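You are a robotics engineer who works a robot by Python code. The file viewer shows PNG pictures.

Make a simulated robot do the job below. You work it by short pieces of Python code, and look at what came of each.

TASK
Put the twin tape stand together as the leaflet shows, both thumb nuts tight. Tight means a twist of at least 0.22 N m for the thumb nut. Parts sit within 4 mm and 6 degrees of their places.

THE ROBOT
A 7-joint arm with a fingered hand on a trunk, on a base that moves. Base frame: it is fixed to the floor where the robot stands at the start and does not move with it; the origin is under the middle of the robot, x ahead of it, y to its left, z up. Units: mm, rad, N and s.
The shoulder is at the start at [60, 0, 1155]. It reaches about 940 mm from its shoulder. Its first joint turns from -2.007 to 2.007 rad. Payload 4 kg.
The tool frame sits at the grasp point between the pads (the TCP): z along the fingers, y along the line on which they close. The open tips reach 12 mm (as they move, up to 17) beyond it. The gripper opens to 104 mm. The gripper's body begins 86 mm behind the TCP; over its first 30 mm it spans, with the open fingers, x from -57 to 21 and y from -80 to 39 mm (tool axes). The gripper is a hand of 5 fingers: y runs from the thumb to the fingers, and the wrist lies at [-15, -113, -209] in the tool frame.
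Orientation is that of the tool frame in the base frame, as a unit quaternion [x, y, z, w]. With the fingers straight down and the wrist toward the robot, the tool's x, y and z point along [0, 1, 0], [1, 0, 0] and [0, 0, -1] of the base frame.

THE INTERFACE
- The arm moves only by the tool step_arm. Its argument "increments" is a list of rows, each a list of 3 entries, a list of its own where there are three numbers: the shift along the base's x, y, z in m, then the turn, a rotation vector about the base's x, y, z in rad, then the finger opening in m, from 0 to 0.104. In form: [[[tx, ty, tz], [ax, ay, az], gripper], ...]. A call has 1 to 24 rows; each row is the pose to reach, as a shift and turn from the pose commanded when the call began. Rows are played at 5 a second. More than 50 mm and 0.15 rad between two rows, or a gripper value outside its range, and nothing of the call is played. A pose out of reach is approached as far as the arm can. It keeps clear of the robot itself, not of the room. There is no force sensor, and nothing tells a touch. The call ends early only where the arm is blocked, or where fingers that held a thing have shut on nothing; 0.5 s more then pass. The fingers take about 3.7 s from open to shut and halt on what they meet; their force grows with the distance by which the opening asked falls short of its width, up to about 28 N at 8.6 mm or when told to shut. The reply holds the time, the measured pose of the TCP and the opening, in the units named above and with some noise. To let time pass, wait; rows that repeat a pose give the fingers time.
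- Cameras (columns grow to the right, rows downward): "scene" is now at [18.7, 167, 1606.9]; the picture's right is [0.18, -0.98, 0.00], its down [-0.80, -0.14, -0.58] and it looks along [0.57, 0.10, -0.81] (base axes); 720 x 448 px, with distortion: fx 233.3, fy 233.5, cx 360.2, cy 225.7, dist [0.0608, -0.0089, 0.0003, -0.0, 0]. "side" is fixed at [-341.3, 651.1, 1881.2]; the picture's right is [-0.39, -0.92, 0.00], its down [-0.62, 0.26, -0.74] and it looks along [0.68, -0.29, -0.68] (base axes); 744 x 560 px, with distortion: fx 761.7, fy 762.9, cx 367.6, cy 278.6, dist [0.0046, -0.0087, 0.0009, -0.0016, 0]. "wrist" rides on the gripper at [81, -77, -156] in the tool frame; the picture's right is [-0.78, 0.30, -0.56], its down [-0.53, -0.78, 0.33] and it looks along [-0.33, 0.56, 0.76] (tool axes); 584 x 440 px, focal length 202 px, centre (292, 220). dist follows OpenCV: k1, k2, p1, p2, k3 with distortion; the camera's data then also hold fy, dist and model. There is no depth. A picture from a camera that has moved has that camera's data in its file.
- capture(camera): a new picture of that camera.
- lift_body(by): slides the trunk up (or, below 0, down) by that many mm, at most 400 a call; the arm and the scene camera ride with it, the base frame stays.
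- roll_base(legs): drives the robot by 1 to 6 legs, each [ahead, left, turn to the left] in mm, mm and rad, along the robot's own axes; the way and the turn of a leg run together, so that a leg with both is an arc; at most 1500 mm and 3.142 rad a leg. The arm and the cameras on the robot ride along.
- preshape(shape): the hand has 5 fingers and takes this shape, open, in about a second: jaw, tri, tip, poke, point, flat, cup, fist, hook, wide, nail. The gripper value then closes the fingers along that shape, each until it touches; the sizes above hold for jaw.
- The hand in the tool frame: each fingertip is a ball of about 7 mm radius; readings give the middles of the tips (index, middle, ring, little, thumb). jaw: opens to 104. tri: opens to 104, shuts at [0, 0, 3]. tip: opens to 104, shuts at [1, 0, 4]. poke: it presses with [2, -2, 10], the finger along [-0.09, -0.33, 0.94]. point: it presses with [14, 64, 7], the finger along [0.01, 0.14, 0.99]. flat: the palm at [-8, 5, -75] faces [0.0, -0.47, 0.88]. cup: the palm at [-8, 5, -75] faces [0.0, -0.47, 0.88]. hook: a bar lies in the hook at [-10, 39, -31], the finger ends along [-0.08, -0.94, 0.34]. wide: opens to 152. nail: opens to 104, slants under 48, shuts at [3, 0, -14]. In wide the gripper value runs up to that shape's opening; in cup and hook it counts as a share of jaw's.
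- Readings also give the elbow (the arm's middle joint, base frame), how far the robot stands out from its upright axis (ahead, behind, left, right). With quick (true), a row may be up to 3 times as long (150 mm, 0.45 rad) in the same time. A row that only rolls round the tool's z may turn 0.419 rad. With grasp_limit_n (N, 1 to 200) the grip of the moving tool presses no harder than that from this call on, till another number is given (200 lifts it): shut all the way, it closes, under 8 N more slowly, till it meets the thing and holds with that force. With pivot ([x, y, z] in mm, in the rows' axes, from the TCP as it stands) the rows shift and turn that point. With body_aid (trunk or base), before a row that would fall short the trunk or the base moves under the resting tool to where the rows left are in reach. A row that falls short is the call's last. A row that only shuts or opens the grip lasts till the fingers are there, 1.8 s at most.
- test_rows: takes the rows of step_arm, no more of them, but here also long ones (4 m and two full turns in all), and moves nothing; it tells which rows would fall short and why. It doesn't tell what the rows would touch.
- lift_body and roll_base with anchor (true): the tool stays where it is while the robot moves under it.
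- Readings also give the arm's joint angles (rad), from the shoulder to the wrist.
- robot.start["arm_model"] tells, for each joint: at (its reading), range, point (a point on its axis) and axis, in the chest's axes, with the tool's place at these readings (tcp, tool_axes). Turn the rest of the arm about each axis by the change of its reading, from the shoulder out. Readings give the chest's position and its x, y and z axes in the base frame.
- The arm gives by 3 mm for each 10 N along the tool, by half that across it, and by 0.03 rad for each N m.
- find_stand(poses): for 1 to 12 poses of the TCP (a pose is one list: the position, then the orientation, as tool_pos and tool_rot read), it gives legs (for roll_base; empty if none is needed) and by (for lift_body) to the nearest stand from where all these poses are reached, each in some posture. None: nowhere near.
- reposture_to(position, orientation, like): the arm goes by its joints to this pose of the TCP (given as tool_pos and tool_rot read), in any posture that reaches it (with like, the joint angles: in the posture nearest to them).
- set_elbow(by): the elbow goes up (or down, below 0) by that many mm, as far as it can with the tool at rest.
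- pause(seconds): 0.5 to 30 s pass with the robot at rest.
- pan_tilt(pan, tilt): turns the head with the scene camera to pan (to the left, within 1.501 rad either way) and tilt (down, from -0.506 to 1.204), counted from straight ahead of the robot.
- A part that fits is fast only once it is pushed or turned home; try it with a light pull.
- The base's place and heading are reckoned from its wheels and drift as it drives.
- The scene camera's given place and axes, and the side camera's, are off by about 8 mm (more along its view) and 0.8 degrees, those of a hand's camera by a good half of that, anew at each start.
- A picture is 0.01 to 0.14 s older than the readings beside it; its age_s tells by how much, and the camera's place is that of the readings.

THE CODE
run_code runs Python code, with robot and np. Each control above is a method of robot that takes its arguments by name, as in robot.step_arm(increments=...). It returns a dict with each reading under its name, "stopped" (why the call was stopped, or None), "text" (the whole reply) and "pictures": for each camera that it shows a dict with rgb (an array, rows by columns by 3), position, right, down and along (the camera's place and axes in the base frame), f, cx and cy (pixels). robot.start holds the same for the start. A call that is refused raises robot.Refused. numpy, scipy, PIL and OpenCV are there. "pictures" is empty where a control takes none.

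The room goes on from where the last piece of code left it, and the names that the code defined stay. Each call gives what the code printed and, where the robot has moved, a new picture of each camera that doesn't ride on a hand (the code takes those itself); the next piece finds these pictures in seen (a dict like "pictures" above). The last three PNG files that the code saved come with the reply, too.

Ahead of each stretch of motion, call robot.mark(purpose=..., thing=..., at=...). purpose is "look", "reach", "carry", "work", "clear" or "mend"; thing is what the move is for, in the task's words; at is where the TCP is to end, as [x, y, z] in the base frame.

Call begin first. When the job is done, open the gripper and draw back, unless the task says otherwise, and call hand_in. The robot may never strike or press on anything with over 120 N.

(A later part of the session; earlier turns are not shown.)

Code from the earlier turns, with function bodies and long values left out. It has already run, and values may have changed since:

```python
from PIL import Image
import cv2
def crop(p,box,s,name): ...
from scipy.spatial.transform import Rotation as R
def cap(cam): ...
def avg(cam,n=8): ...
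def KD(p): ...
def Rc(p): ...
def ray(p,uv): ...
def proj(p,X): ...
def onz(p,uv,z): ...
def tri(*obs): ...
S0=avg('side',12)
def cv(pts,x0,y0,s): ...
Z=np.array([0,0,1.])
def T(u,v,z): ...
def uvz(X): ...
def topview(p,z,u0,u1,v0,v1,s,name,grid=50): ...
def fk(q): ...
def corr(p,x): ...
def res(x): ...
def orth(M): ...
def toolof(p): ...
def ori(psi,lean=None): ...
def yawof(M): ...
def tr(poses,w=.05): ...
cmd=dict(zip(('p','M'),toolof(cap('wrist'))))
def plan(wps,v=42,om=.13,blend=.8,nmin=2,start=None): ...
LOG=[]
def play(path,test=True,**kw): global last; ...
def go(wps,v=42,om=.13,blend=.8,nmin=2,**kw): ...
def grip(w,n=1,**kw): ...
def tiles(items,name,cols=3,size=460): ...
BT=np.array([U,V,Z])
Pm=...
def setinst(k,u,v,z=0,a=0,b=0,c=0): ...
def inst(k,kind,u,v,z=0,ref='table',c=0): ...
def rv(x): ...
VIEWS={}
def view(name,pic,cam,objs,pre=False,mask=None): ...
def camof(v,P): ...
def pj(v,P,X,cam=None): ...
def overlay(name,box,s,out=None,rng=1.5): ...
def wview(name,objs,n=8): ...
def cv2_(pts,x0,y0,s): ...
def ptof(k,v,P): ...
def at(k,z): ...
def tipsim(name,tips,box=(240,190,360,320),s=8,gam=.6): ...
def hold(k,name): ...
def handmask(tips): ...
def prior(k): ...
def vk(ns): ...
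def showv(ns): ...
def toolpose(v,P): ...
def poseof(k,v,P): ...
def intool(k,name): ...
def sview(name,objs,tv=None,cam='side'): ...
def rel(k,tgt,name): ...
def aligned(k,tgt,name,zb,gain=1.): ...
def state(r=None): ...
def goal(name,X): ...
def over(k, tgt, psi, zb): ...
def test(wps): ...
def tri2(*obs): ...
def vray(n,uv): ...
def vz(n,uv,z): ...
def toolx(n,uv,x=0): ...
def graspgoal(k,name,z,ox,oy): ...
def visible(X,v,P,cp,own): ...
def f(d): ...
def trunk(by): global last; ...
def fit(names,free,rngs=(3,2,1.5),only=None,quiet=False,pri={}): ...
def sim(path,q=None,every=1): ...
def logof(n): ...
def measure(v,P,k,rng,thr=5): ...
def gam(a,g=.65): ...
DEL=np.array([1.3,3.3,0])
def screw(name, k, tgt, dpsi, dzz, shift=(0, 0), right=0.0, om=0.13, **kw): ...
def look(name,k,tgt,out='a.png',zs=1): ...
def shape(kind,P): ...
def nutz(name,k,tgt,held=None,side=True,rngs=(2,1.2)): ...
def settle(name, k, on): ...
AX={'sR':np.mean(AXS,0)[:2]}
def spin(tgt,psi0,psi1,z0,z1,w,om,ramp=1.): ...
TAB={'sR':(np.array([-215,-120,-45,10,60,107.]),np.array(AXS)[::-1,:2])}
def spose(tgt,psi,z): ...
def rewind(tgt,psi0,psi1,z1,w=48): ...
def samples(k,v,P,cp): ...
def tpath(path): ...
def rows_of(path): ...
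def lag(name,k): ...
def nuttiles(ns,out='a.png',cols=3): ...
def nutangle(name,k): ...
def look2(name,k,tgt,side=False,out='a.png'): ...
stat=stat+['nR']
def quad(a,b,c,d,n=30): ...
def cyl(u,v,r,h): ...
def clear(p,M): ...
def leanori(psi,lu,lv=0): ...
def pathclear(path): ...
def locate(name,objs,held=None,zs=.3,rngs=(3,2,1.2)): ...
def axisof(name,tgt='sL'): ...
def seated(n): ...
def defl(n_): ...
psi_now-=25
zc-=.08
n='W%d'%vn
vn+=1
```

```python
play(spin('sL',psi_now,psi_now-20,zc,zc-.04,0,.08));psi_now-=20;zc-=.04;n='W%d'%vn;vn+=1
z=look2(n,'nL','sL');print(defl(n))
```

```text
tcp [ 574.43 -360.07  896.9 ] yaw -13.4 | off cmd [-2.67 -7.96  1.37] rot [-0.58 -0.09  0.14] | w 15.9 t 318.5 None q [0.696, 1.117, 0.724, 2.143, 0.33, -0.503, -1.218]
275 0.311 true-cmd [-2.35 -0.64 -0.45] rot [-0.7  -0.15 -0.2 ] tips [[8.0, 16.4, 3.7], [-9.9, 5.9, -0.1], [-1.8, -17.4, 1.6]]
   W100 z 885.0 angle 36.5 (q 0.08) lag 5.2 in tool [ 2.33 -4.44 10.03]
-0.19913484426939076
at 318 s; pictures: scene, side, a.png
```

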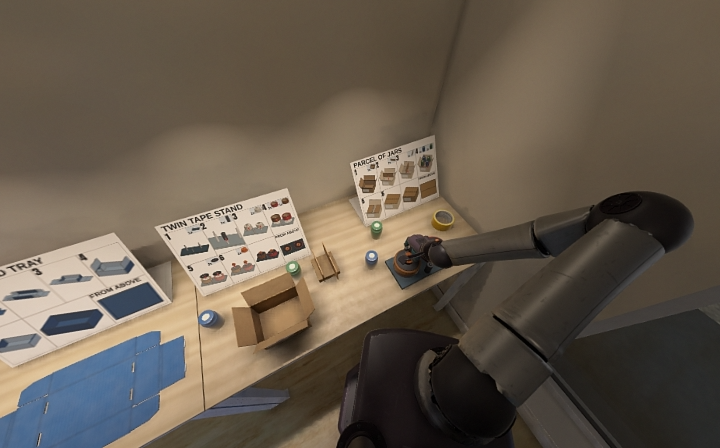

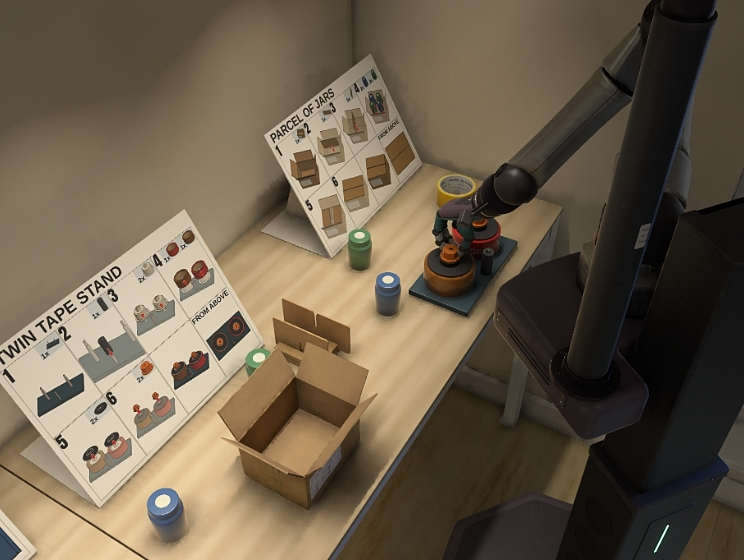

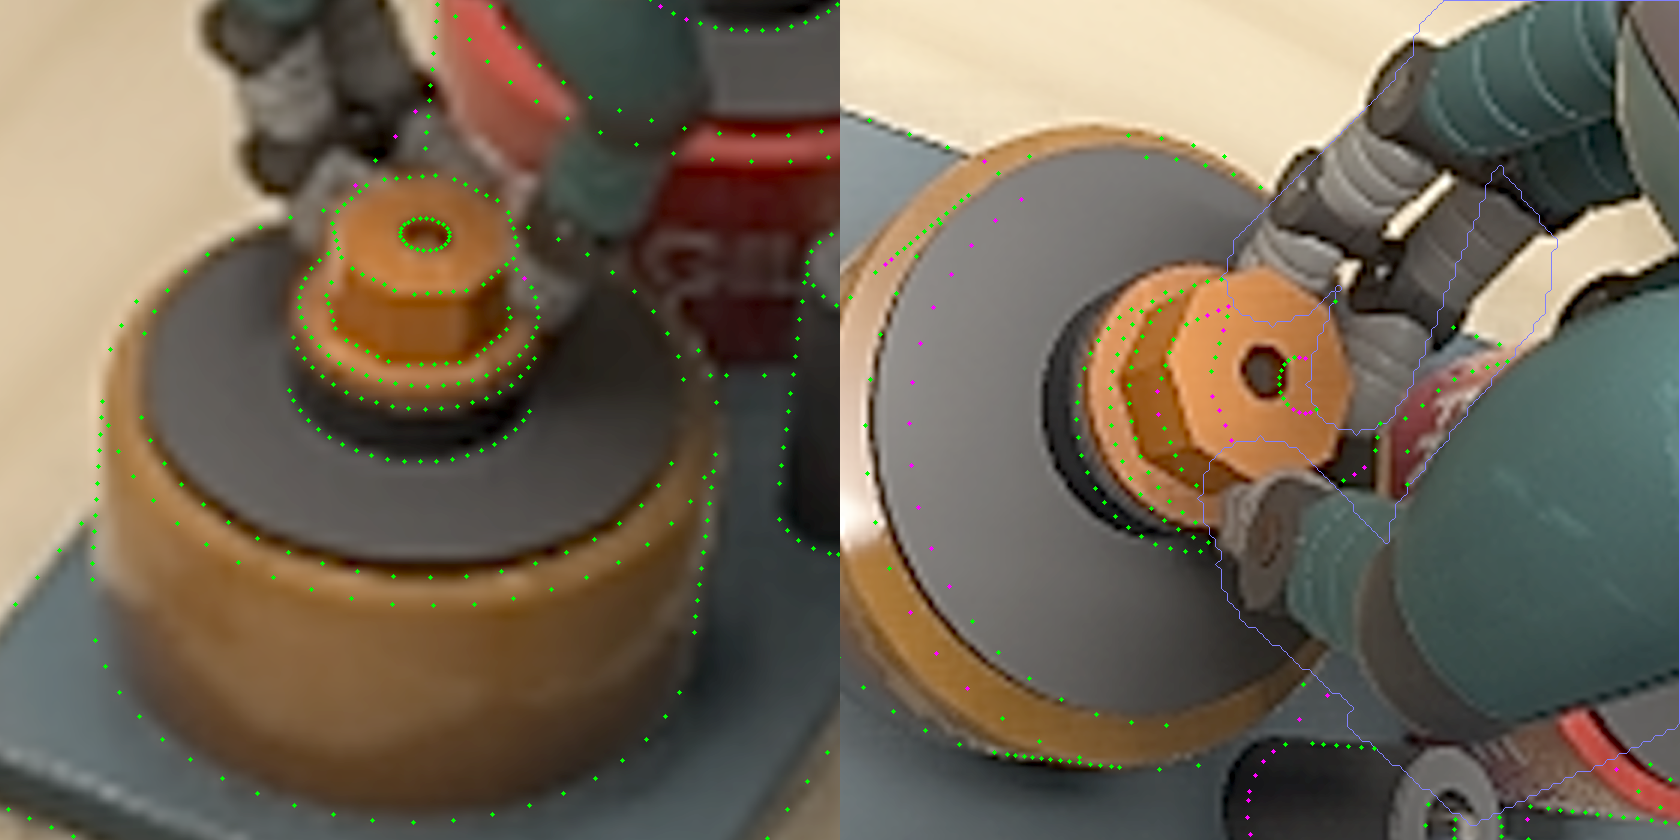

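```python
def refit(name,k,tgt,d0,out='a.png'):
    v=VIEWS[name];pic=v['pic'];M=BT@v['cmd']['M'];exp=uvz(v['cmd']['p'])+M@DEL+np.r_[np.array([Pm[tgt+'.u'],Pm[tgt+'.v']])-AX[tgt],1]+d0
    init=orth(Rc(pic))@BT.T@(exp-uvz(toolof(pic)[0]));objs=[x for x in stat if x!=k];ks=vk([name]);Pm.update(zip(ks,list(init)+[0,0,0]))
    fit([name],ks[:3],only=objs,quiet=True,rngs=(5,4));c=fit([name],ks,only=objs,quiet=True,rngs=(3,2,1.2))
    tp,tM=toolpose(v,Pm);print(c[0],c[1],'true-cmd',tp-uvz(v['cmd']['p']),'rot',np.degrees(R.from_matrix(tM@M.T).as_rotvec()))
    pri={k+'.u':(Pm[tgt+'.u'],.4),k+'.v':(Pm[tgt+'.v'],.4)}
    for _ in range(2):
        fit([name],[k+'.'+a for a in 'uvz'],only=[k],rngs=(2,1.2),pri=pri,quiet=True);a,q=nutangle(name,k);Pm[k+'.c']=np.radians(a)
    z=Pm[k+'.z']+Pm['zt']+Pm['pl.H'];v['nut']=(z,a,lag(name,k));print('  ',name,'z %.1f angle %.1f (q %.2f) lag %.1f'%(z,a,q,lag(name,k)),'in tool',intool(k,name)[0])
    sn='S'+name[1:];c=pj(VIEWS[sn],Pm,uvz(at(tgt,890)))[0].round()
    Image.fromarray(gam(np.hstack([overlay(sn,(c[0]-55,c[1]-55,c[0]+85,c[1]+65),7),overlay(name,(180,150,390,360),4)]))).save(out)
refit('W100','nL','sL',np.array([-2.5,-7,0]))
for c,r in LOG[-6:]: print(round(yawof(c['M'])),r['chest position'],r['chest axes'],r['robot x, y, heading'])
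for n_ in ('W77','W78','W79','W80'): print(n_,intool('nR',n_)[0],VIEWS[n_]['read']['fingertips'],toolpose(VIEWS[n_],Pm)[0]-uvz(VIEWS[n_]['cmd']['p']))
```

```text
360 0.207 true-cmd [-2.79 -6.41  0.53] rot [-0.58 -0.12  0.07]
   W100 z 884.8 angle 30.5 (q 0.33) lag -1.1 in tool [ 8.17 -5.16 11.2 ]
110 [206.1, 1.9, 1235.1] [[1.0, -0.0018, -0.0019], [0.0018, 1.0, -0.0003], [0.0019, 0.0003, 1.0]] [202.6, 3.7, -0.007]
110 [206.1, 2.2, 1235.1] [[1.0, -0.0017, -0.0019], [0.0017, 1.0, -0.0006], [0.0019, 0.0006, 1.0]] [202.7, 3.7, -0.007]
53 [206.1, 1.9, 1235.1] [[1.0, -0.0016, -0.0019], [0.0016, 1.0, -0.0003], [0.0019, 0.0003, 1.0]] [202.7, 3.7, -0.007]
32 [207.3, 1.0, 1235.7] [[1.0, -0.0017, -0.0021], [0.0017, 1.0, -0.0001], [0.0021, 0.0001, 1.0]] [202.7, 3.7, -0.007]
6 [207.3, 0.5, 1235.7] [[1.0, -0.0018, -0.0021], [0.0018, 1.0, 0.0002], [0.0021, -0.0002, 1.0]] [202.7, 3.7, -0.007]
-13 [207.1, -0.8, 1234.4] [[1.0, -0.002, -0.002], [0.002, 1.0, 0.0012], [0.002, -0.0012, 1.0]] [202.6, 3.6, -0.007]
W77 [ 1.47 -5.25 10.56] [[9.1, 15.6, 3.9], [-9.2, 16.9, 3.5], [-25.0, -4.0, -65.5], [-36.6, -6.4, -69.8], [-1.3, -22.2, 1.8]] [-6.76 -1.89  0.09]
W78 [ 0.53 -5.24 10.66] [[9.7, 16.0, 4.7], [-9.2, 16.9, 3.5], [-25.0, -4.0, -65.5], [-36.6, -6.4, -69.8], [-6.7, -19.8, 2.4]] [-8.67 -0.26  0.44]
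W79 [ 0.31 -5.33 10.64] [[8.5, 15.7, 4.5], [-9.5, 17.5, 4.2], [-25.0, -4.0, -65.5], [-36.6, -6.4, -69.8], [-7.1, -18.2, 1.9]] [-8.93 -0.03  0.43]
W80 [-0.5  -1.95 11.33] [[9.3, 31.5, 4.3], [-8.6, 30.6, 4.3], [-24.7, -7.0, -56.3], [-35.2, -7.7, -63.8], [-0.8, -32.2, 2.9]] [-5.72 -0.99  1.03]
at 318 s; pictures: a.png
```

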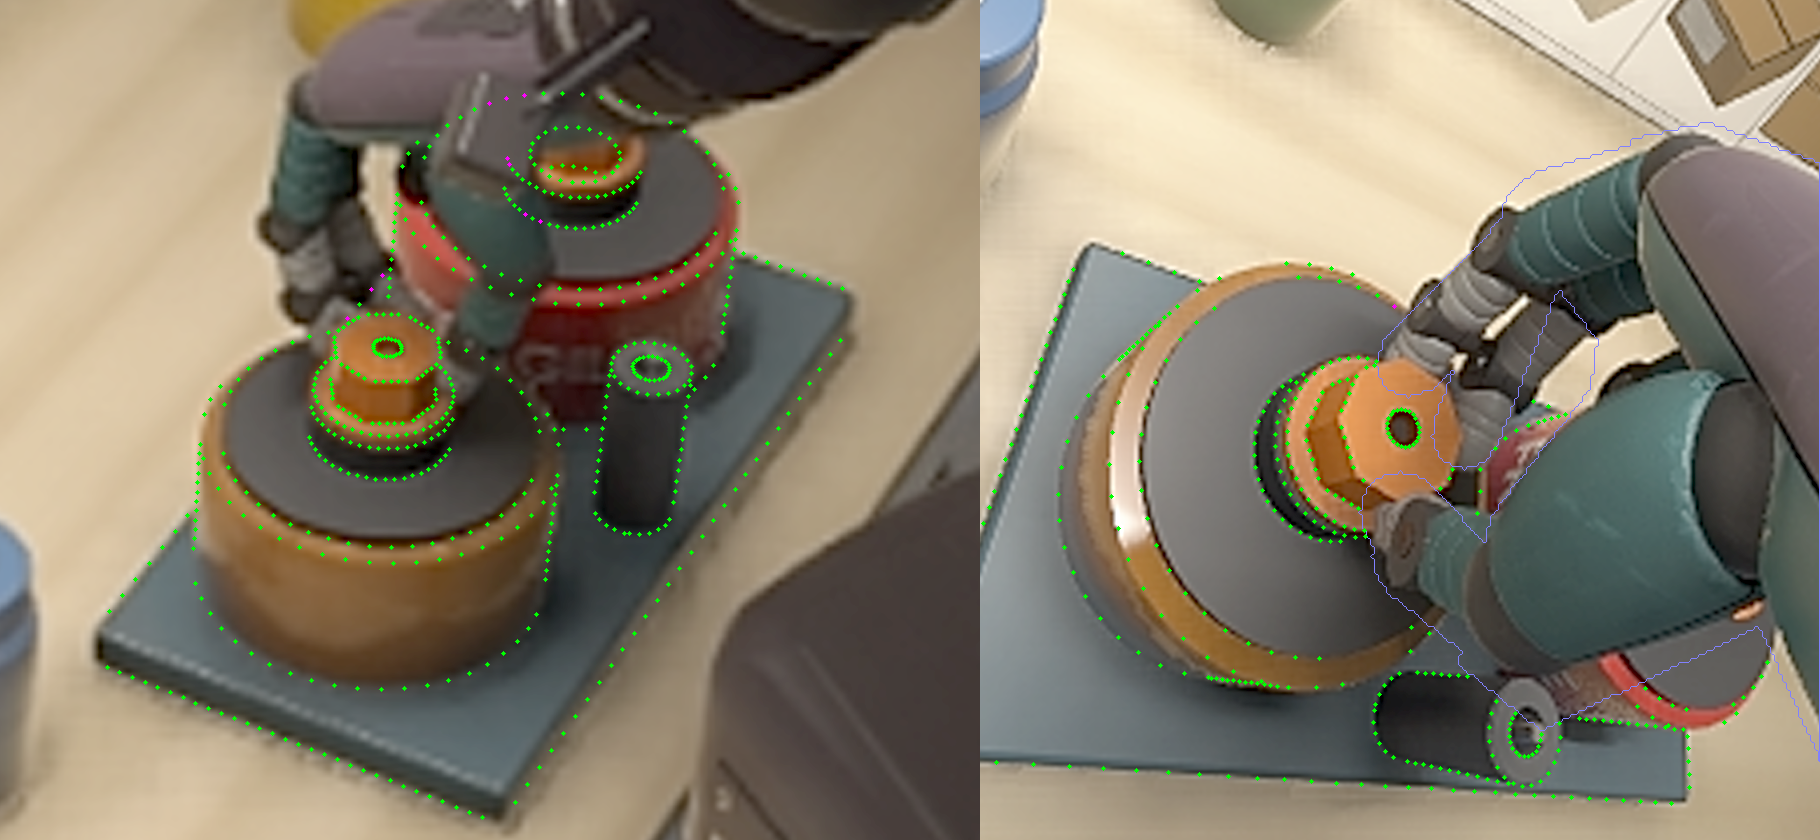

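```python
robot.mark(purpose='mend',thing='second thumb nut',at=[float(x) for x in cmd['p']])
def sp2(psi,z,sx):
    p,M=spose('sL',psi,z);return p+M[:,0]*sx,M
p,M=sp2(psi_now,895.3,2.0)
play([(cmd['p'],cmd['M'],42),(p,M,42)])
n='W%d'%vn;vn+=1
z=look2(n,'nL','sL');print(defl(n))
```

```text
tcp [ 577.04 -349.22  895.9 ] yaw -13.2 | off cmd [-0.52  0.95  0.6 ] rot [-0.29  0.14  0.3 ] | w 41.8 t 320.3 None q [0.677, 1.121, 0.724, 2.147, 0.344, -0.51, -1.215]
349 0.178 true-cmd [-1.26  1.66 -0.2 ] rot [-0.12  0.21  0.23] tips [[9.3, 27.9, 4.0], [-7.7, 27.9, 4.6], [-1.3, -28.5, 3.7]]
   W101 z 885.0 angle 31.5 (q 0.33) lag -0.2 in tool [-2.06 -4.68 10.17]
0.23261900755220286
at 320 s; pictures: scene, side, a.png
```

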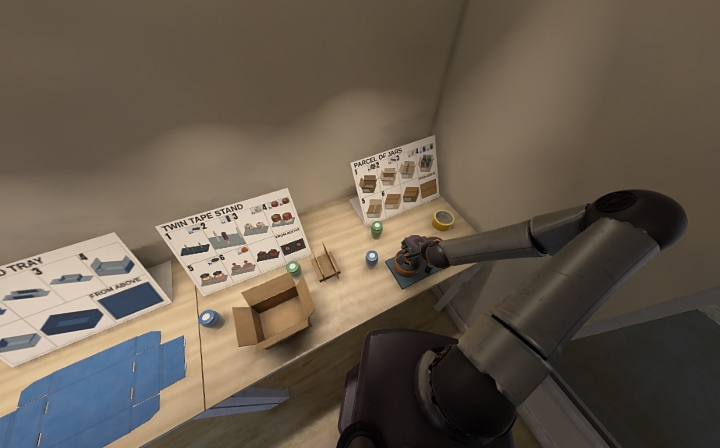

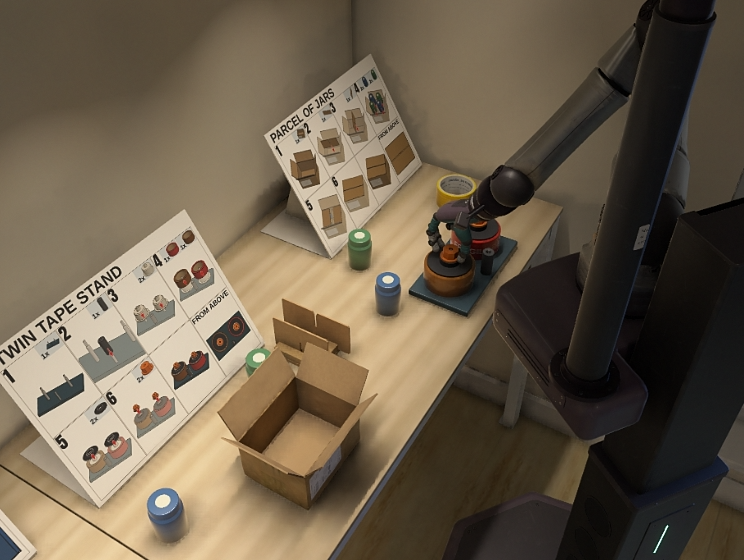

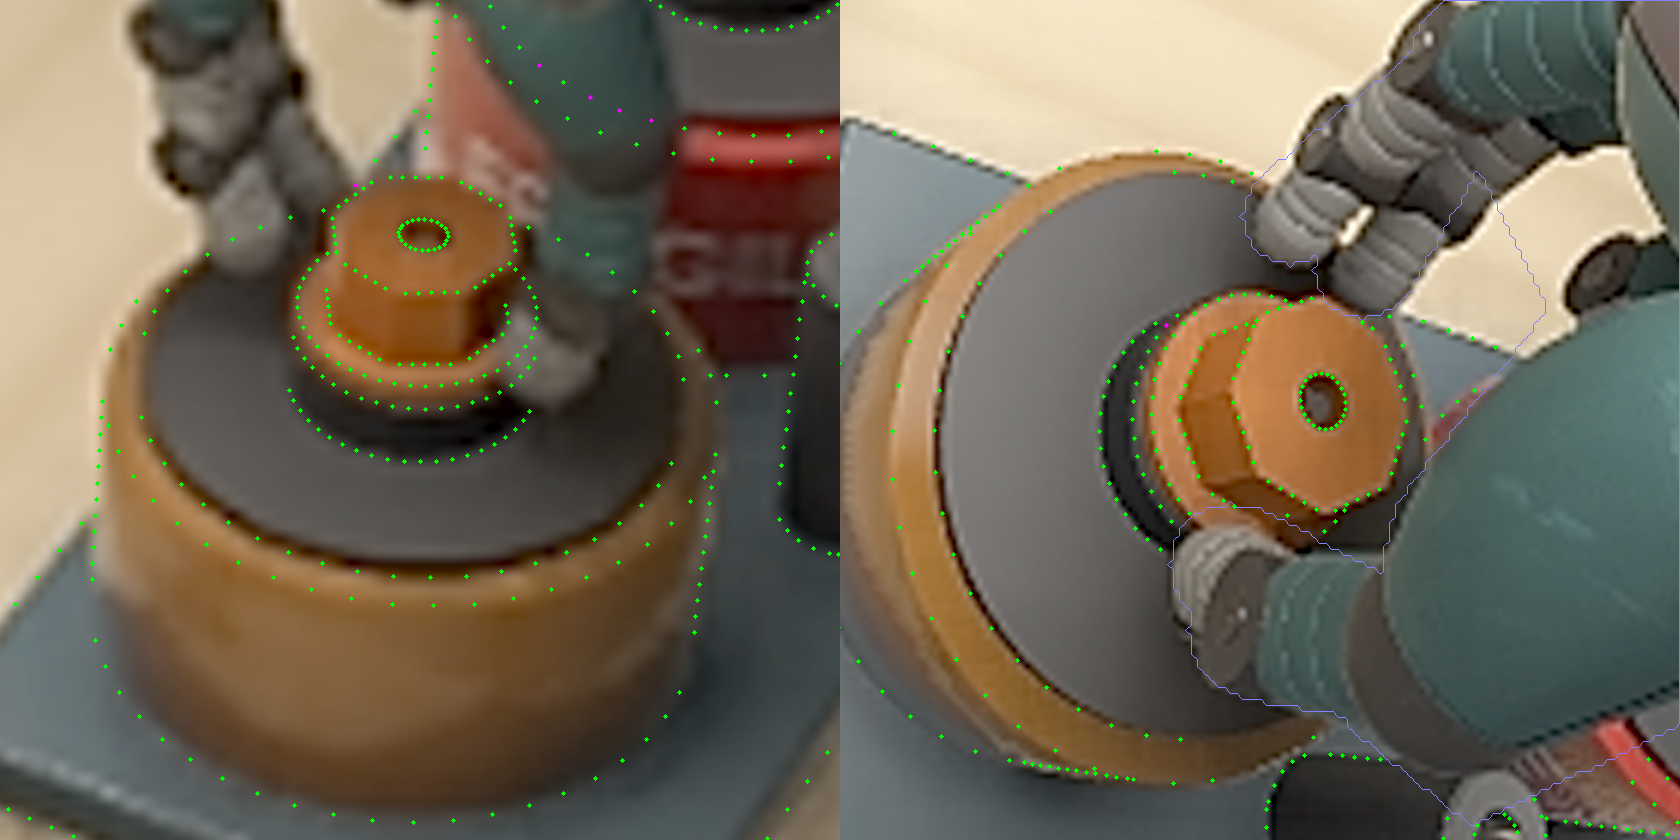

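```python
robot.mark(purpose='work',thing='second thumb nut',at=[float(x) for x in cmd['p']])
SX=1.8;zc=895.9
p,M=sp2(psi_now,zc,SX)
play([(p,M,38),(p,M,0)],grasp_limit_n=22)
def turn(d,om=.08):
    global psi_now,vn
    play([(p+M[:,0]*SX,M,w) for p,M,w in spin('sL',psi_now,psi_now-d,zc,zc,0,om)]);psi_now-=d
    n='W%d'%vn;vn+=1;look2(n,'nL','sL');print(defl(n));return n
n=turn(26)
```

```text
tcp [ 579.72 -348.95  897.9 ] yaw -13.1 | off cmd [2.2  1.41 2.  ] rot [-0.25  0.03  0.4 ] | w 19.6 t 322.3 None q [0.681, 1.119, 0.728, 2.149, 0.339, -0.511, -1.213]
tcp [ 576.88 -350.96  899.5 ] yaw -38.6 | off cmd [-0.52  0.07  3.6 ] rot [-0.36  0.07  0.87] | w 18.1 t 324.2 None q [0.586, 1.166, 0.784, 2.183, 0.602, -0.89, -0.995]
248 0.164 true-cmd [-0.67  0.3   0.8 ] rot [-0.24  0.04  0.95] tips [[9.9, 14.1, 3.7], [-10.9, 16.5, 4.9], [-6.1, -21.1, 1.9]]
   W102 z 885.0 angle 30.5 (q 0.27) lag -20.9 in tool [-2.43 -5.12 11.71]
0.9473763309008821
at 324 s; pictures: scene, side, a.png
```

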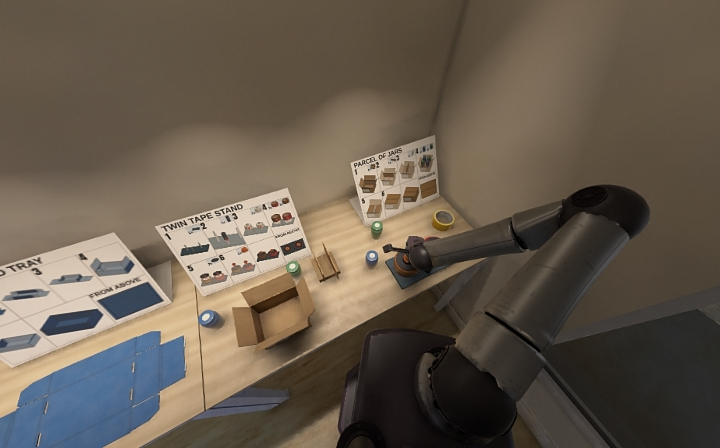

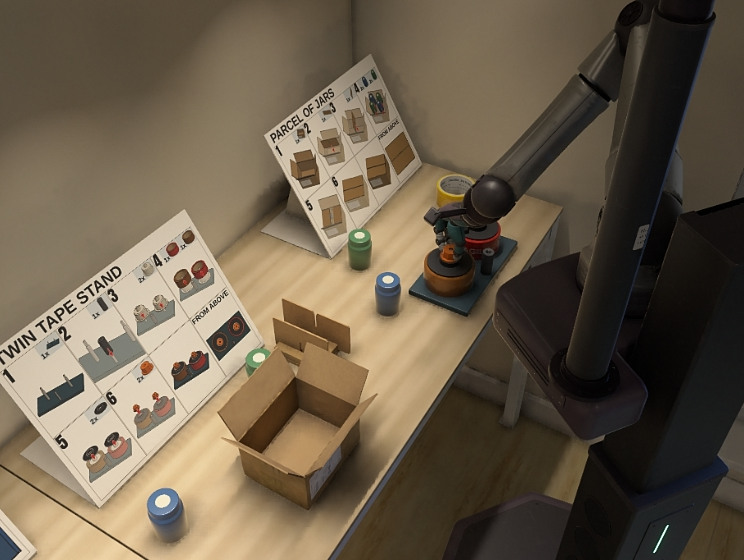

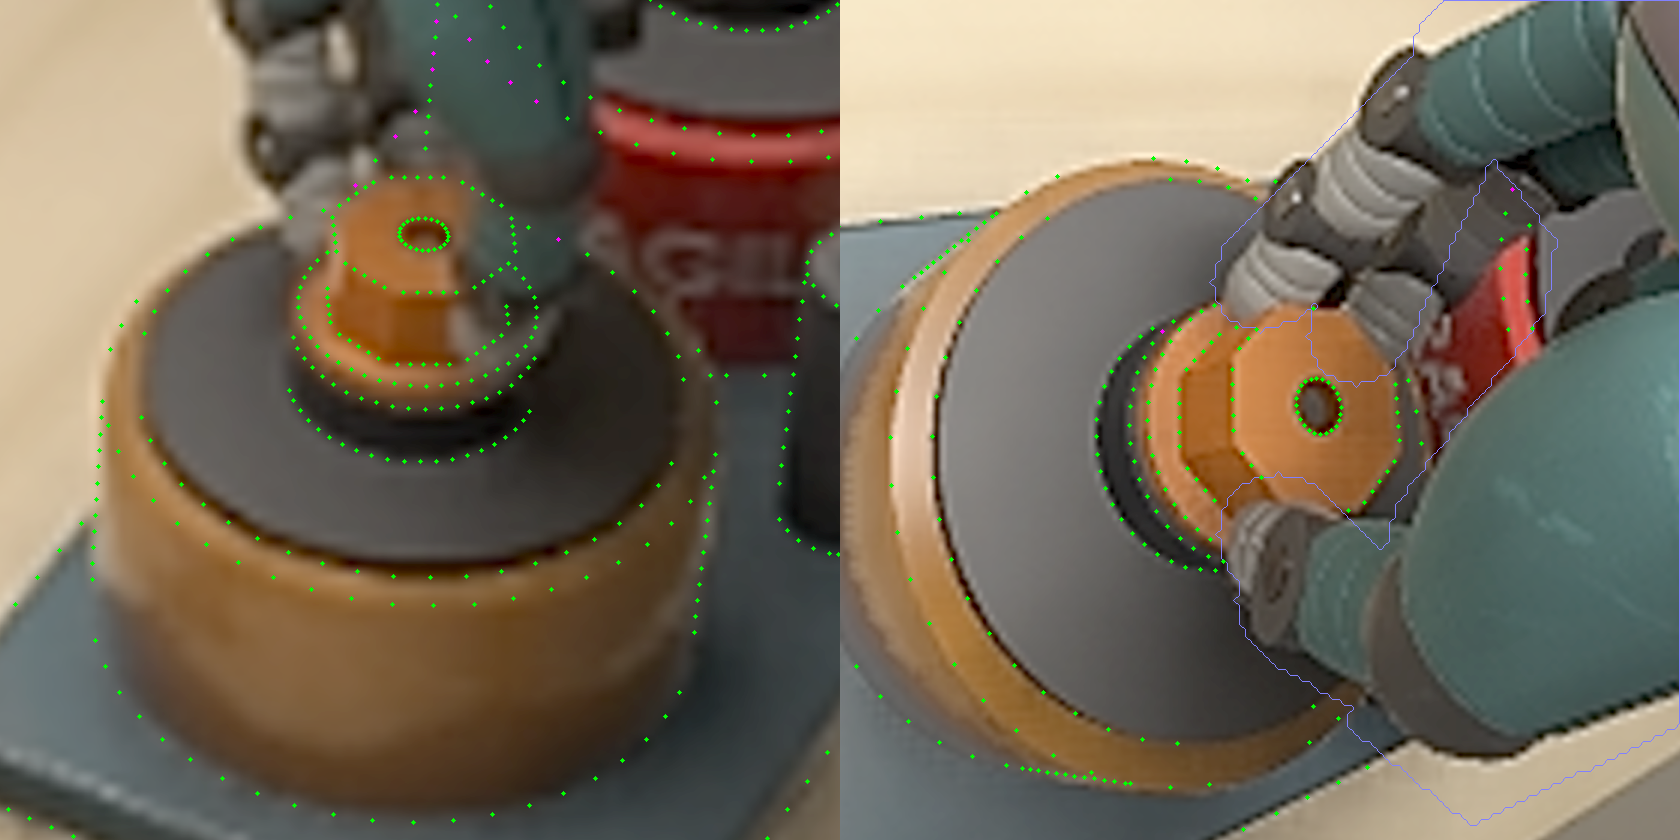

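```python
n=turn(10,om=.07)
```

```text
tcp [ 576.79 -351.76  898.1 ] yaw -48.5 | off cmd [-0.44 -0.49  2.2 ] rot [-0.45 -0.13  0.96] | w 17.6 t 325.5 None q [0.55, 1.194, 0.817, 2.173, 0.709, -1.025, -0.909]
250 0.153 true-cmd [-1.48 -1.07  0.85] rot [-0.2  -0.02  0.99] tips [[9.9, 14.1, 3.7], [-10.9, 16.5, 4.9], [-4.5, -21.2, 1.7]]
   W103 z 885.1 angle 26.0 (q 0.28) lag -15.5 in tool [-1.38 -5.14 11.61]
0.9910042595654563
at 326 s; pictures: scene, side, a.png
```

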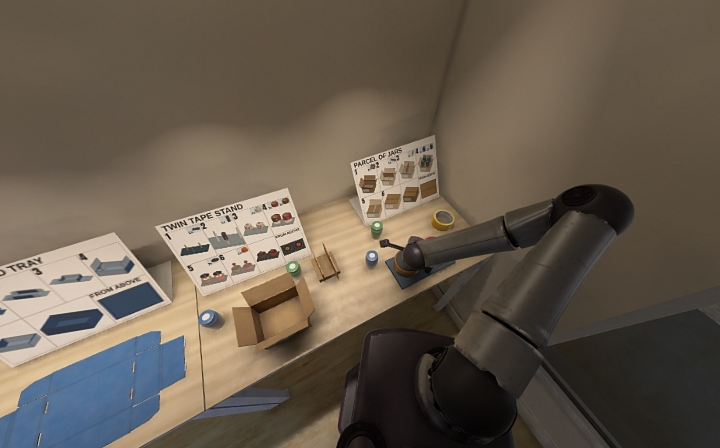

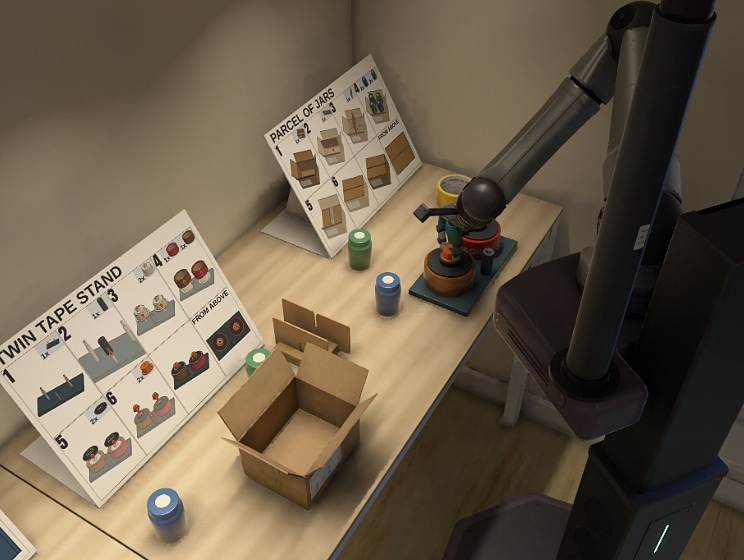

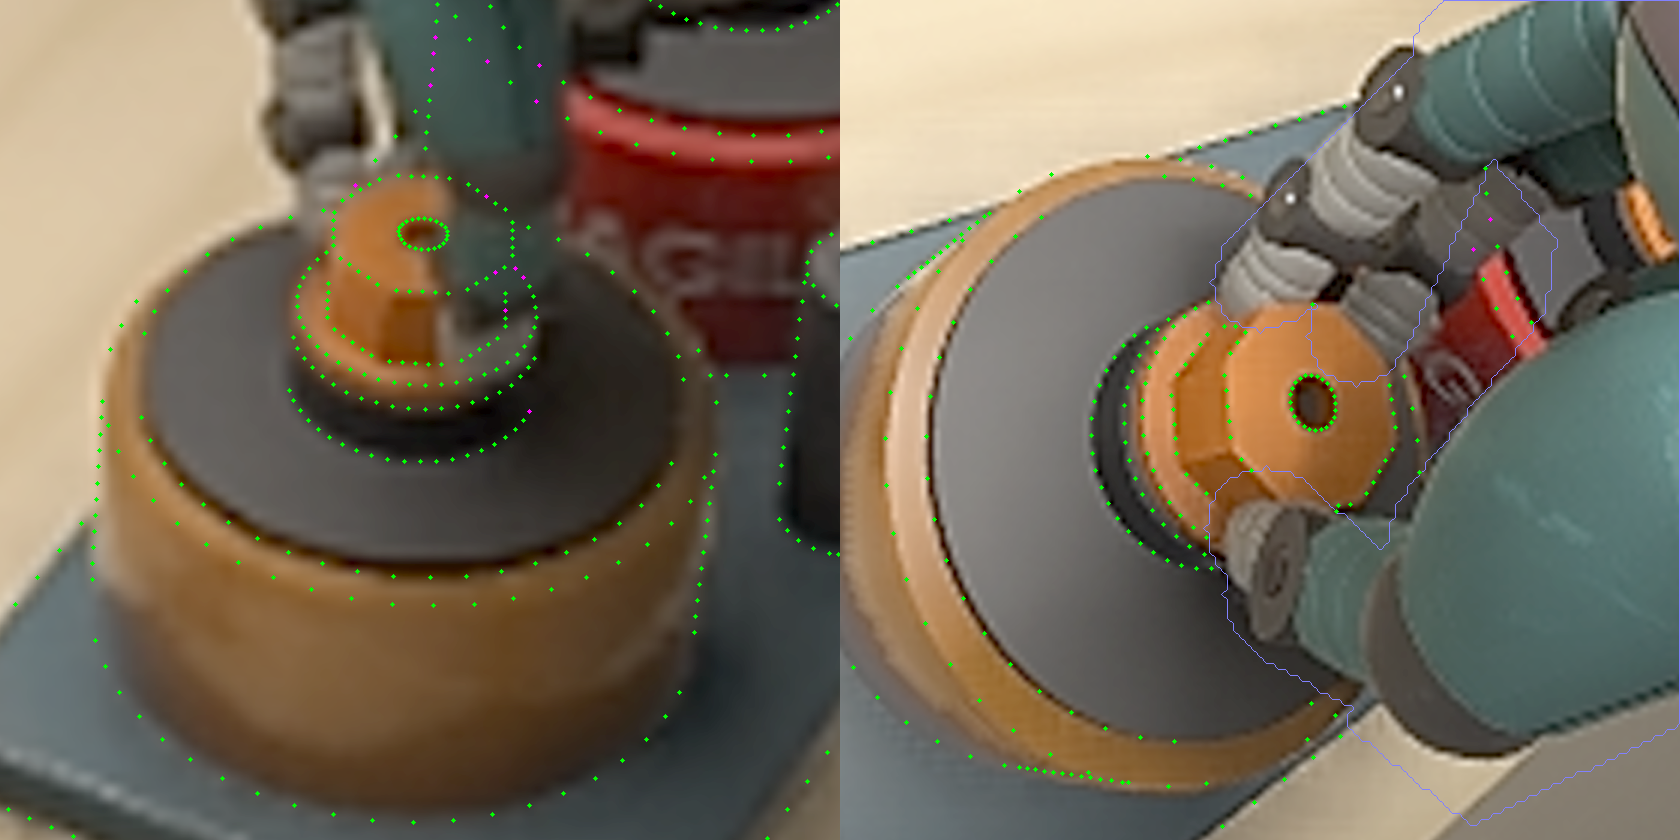

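```python
robot.mark(purpose='clear',thing='second thumb nut',at=[float(x) for x in cmd['p']+Z*120])
grip(48)
n='W%d'%vn;vn+=1;look2(n,'nL','sL');print(n,defl(n))
def spring(a,b):
    pa,Ma=toolpose(VIEWS[a],Pm);pb,Mb=toolpose(VIEWS[b],Pm)
    print(a,b,'shift(tool)',Mb.T@(pa-pb),'rot(tool)',np.degrees(Mb.T@R.from_matrix(Ma@Mb.T).as_rotvec()),'dq',np.degrees(np.array(VIEWS[a]['read']['joint angles'])-VIEWS[b]['read']['joint angles']))
spring('W79','W80');spring('W103',n)
ims=[]
for k in ('W75','W77','W78','W79','W94','W97','W99','W103'):
    im=cv2.resize(np.clip(VIEWS[k]['pic']['rgb'],0,255).astype(np.uint8)[210:310,250:340],None,fx=5,fy=5,interpolation=cv2.INTER_CUBIC).copy();im=np.ascontiguousarray(gam(im))
    for x in range(0,450,50):
        for y in range(0,500,50): cv2.circle(im,(x,y),1,(0,255,0),-1)
    cv2.putText(im,k,(5,25),0,.8,(255,255,0),2);ims.append(im)
Image.fromarray(np.vstack([np.hstack(ims[:4]),np.hstack(ims[4:])])).save('b.png')
```

```text
tcp [ 576.63 -350.28  898.6 ] yaw -49.3 | off cmd [-0.59  0.99  2.7 ] rot [-0.12  0.22  0.23] | w 48.5 t 327.2 None q [0.545, 1.194, 0.82, 2.169, 0.728, -1.031, -0.908]
[[7.4, 31.3, 3.7], [-9.3, 30.7, 3.9], [-25.2, -7.2, -55.7], [-36.4, -8.1, -61.2], [0.3, -32.2, 3.4]]
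246 0.15 true-cmd [-0.68  0.2   1.32] rot [-0.16  0.18  0.24] tips [[7.4, 31.3, 3.7], [-9.3, 30.7, 3.9], [0.3, -32.2, 3.4]]
   W104 z 885.2 angle 25.5 (q 0.26) lag -15.2 in tool [-2.89 -4.8  12.07]
W104 0.2438563268749165
W79 W80 shift(tool) [-0.72  3.26  0.63] rot(tool) [-0.68  0.11 -1.17] dq [-0.17 -0.06 -0.4   0.4  -0.52 -0.23 -0.4 ]
W103 W104 shift(tool) [-1.43  0.44  0.47] rot(tool) [-0.16  0.12 -0.75] dq [ 0.29  0.   -0.17  0.23 -1.09  0.34 -0.06]
at 327 s; pictures: scene, side, a.png, b.png
```

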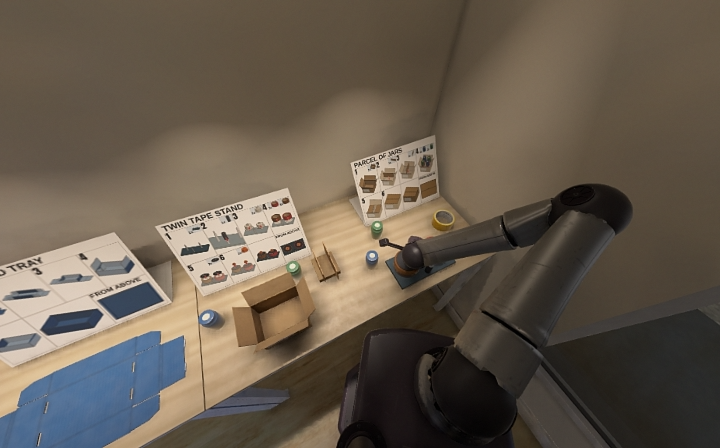

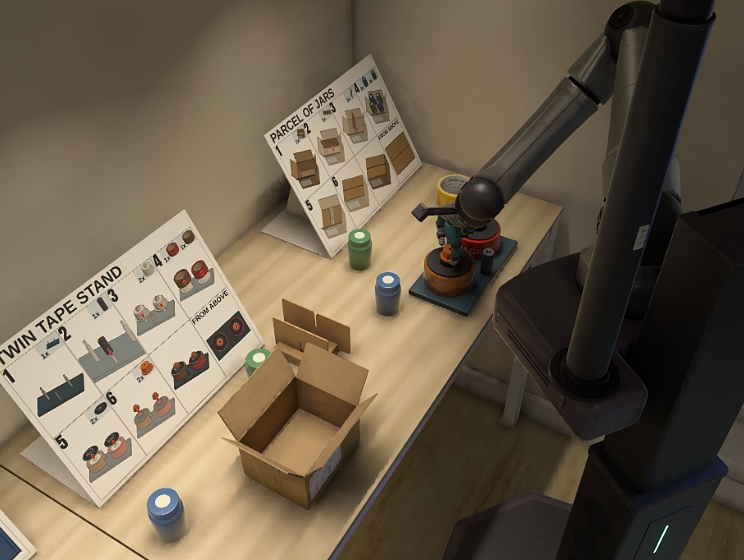

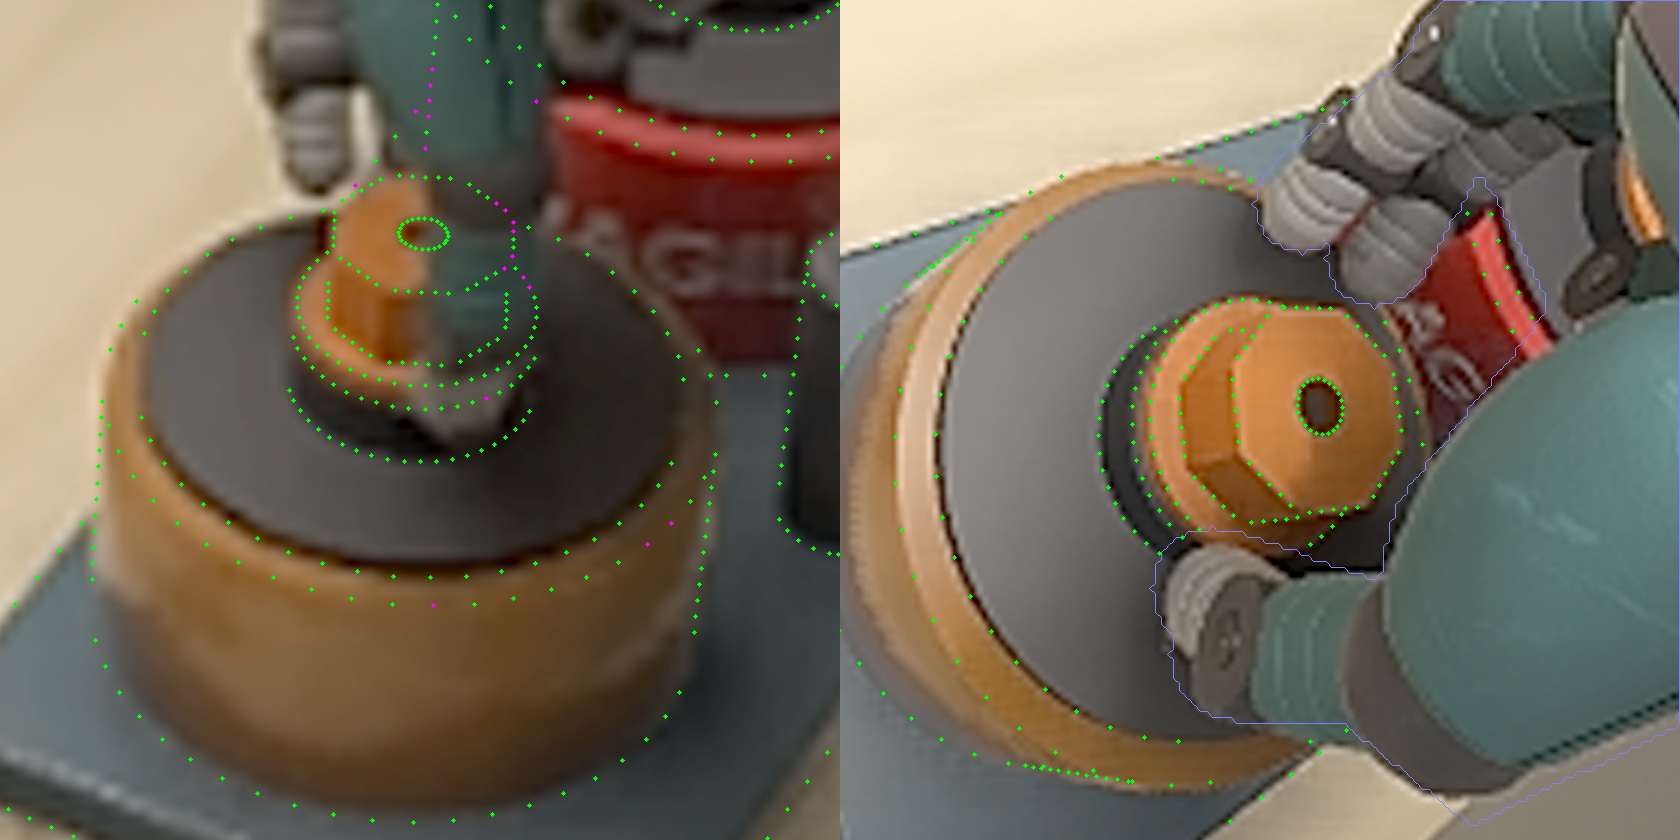

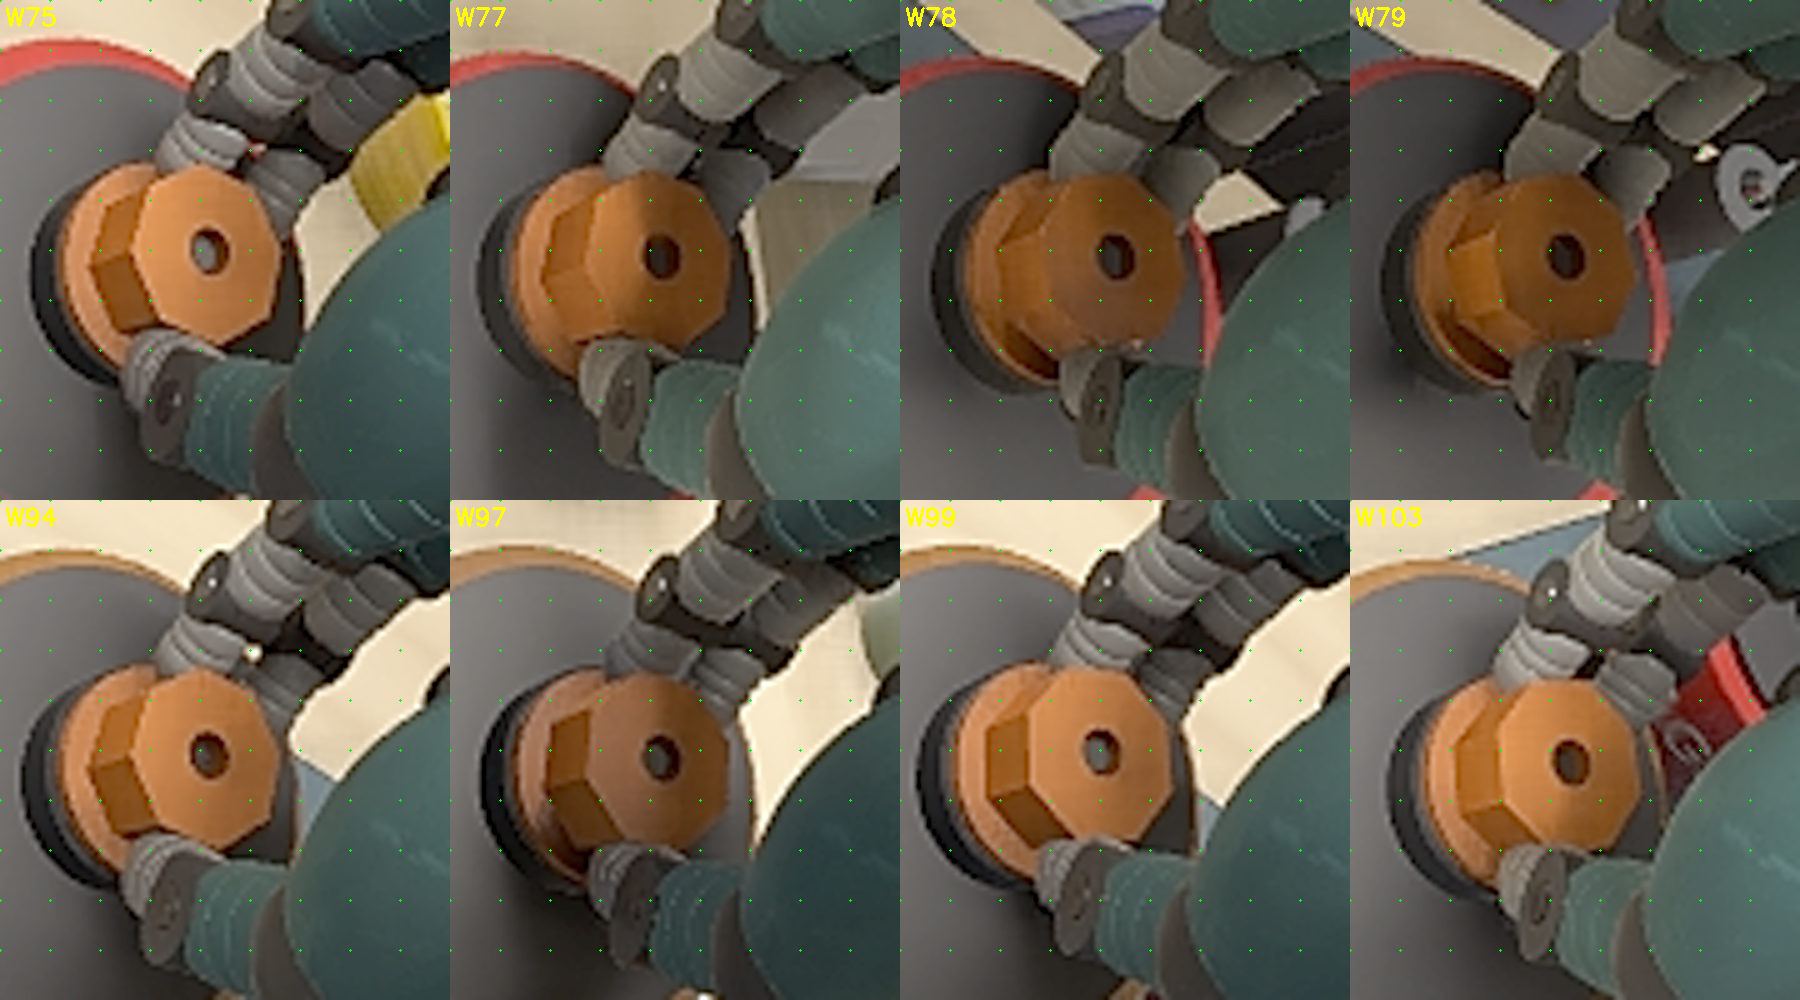

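```python
pe=T(555,-345,1030)
robot.mark(purpose='clear',thing='twin tape stand',at=[float(x) for x in pe])
go([(cmd['p']+Z*50,None,60),(pe,None,75)],v=35)
locate('W105',stat+['nL'])
sview('S105',['pl','roP','rR','dR','bL','dL','nL','nR'],'W105')
Image.fromarray(gam(np.hstack([overlay('S105',(395,195,535,325),7),overlay('W105',(130,130,410,390),3.5)]))).save('a.png')
s=avg('side');s=np.clip(s['rgb'],0,255).astype(np.uint8);s0=np.clip(S0['rgb'] if isinstance(S0,dict) else S0,0,255).astype(np.uint8)
Image.fromarray(np.hstack([s0,s])).save('b.png')
Image.fromarray(np.clip(VIEWS['W105']['pic']['rgb'],0,255).astype(np.uint8)).resize((1460,1100),Image.BICUBIC).save('c.png')
```

```text
tcp [ 556.2  -342.64 1032.2 ] yaw -49.3 | off cmd [1.2  2.36 2.2 ] rot [-0.23  0.11  0.23] | w 73.7 t 328.9 None q [0.742, 0.73, 1.115, 2.321, 1.19, -0.855, -1.124]
757 0.18 true-cmd [-0.31  1.09  1.9 ] rot [-0.24  0.09  0.19]
at 329 s; pictures: scene, side, a.png, b.png, c.png
```

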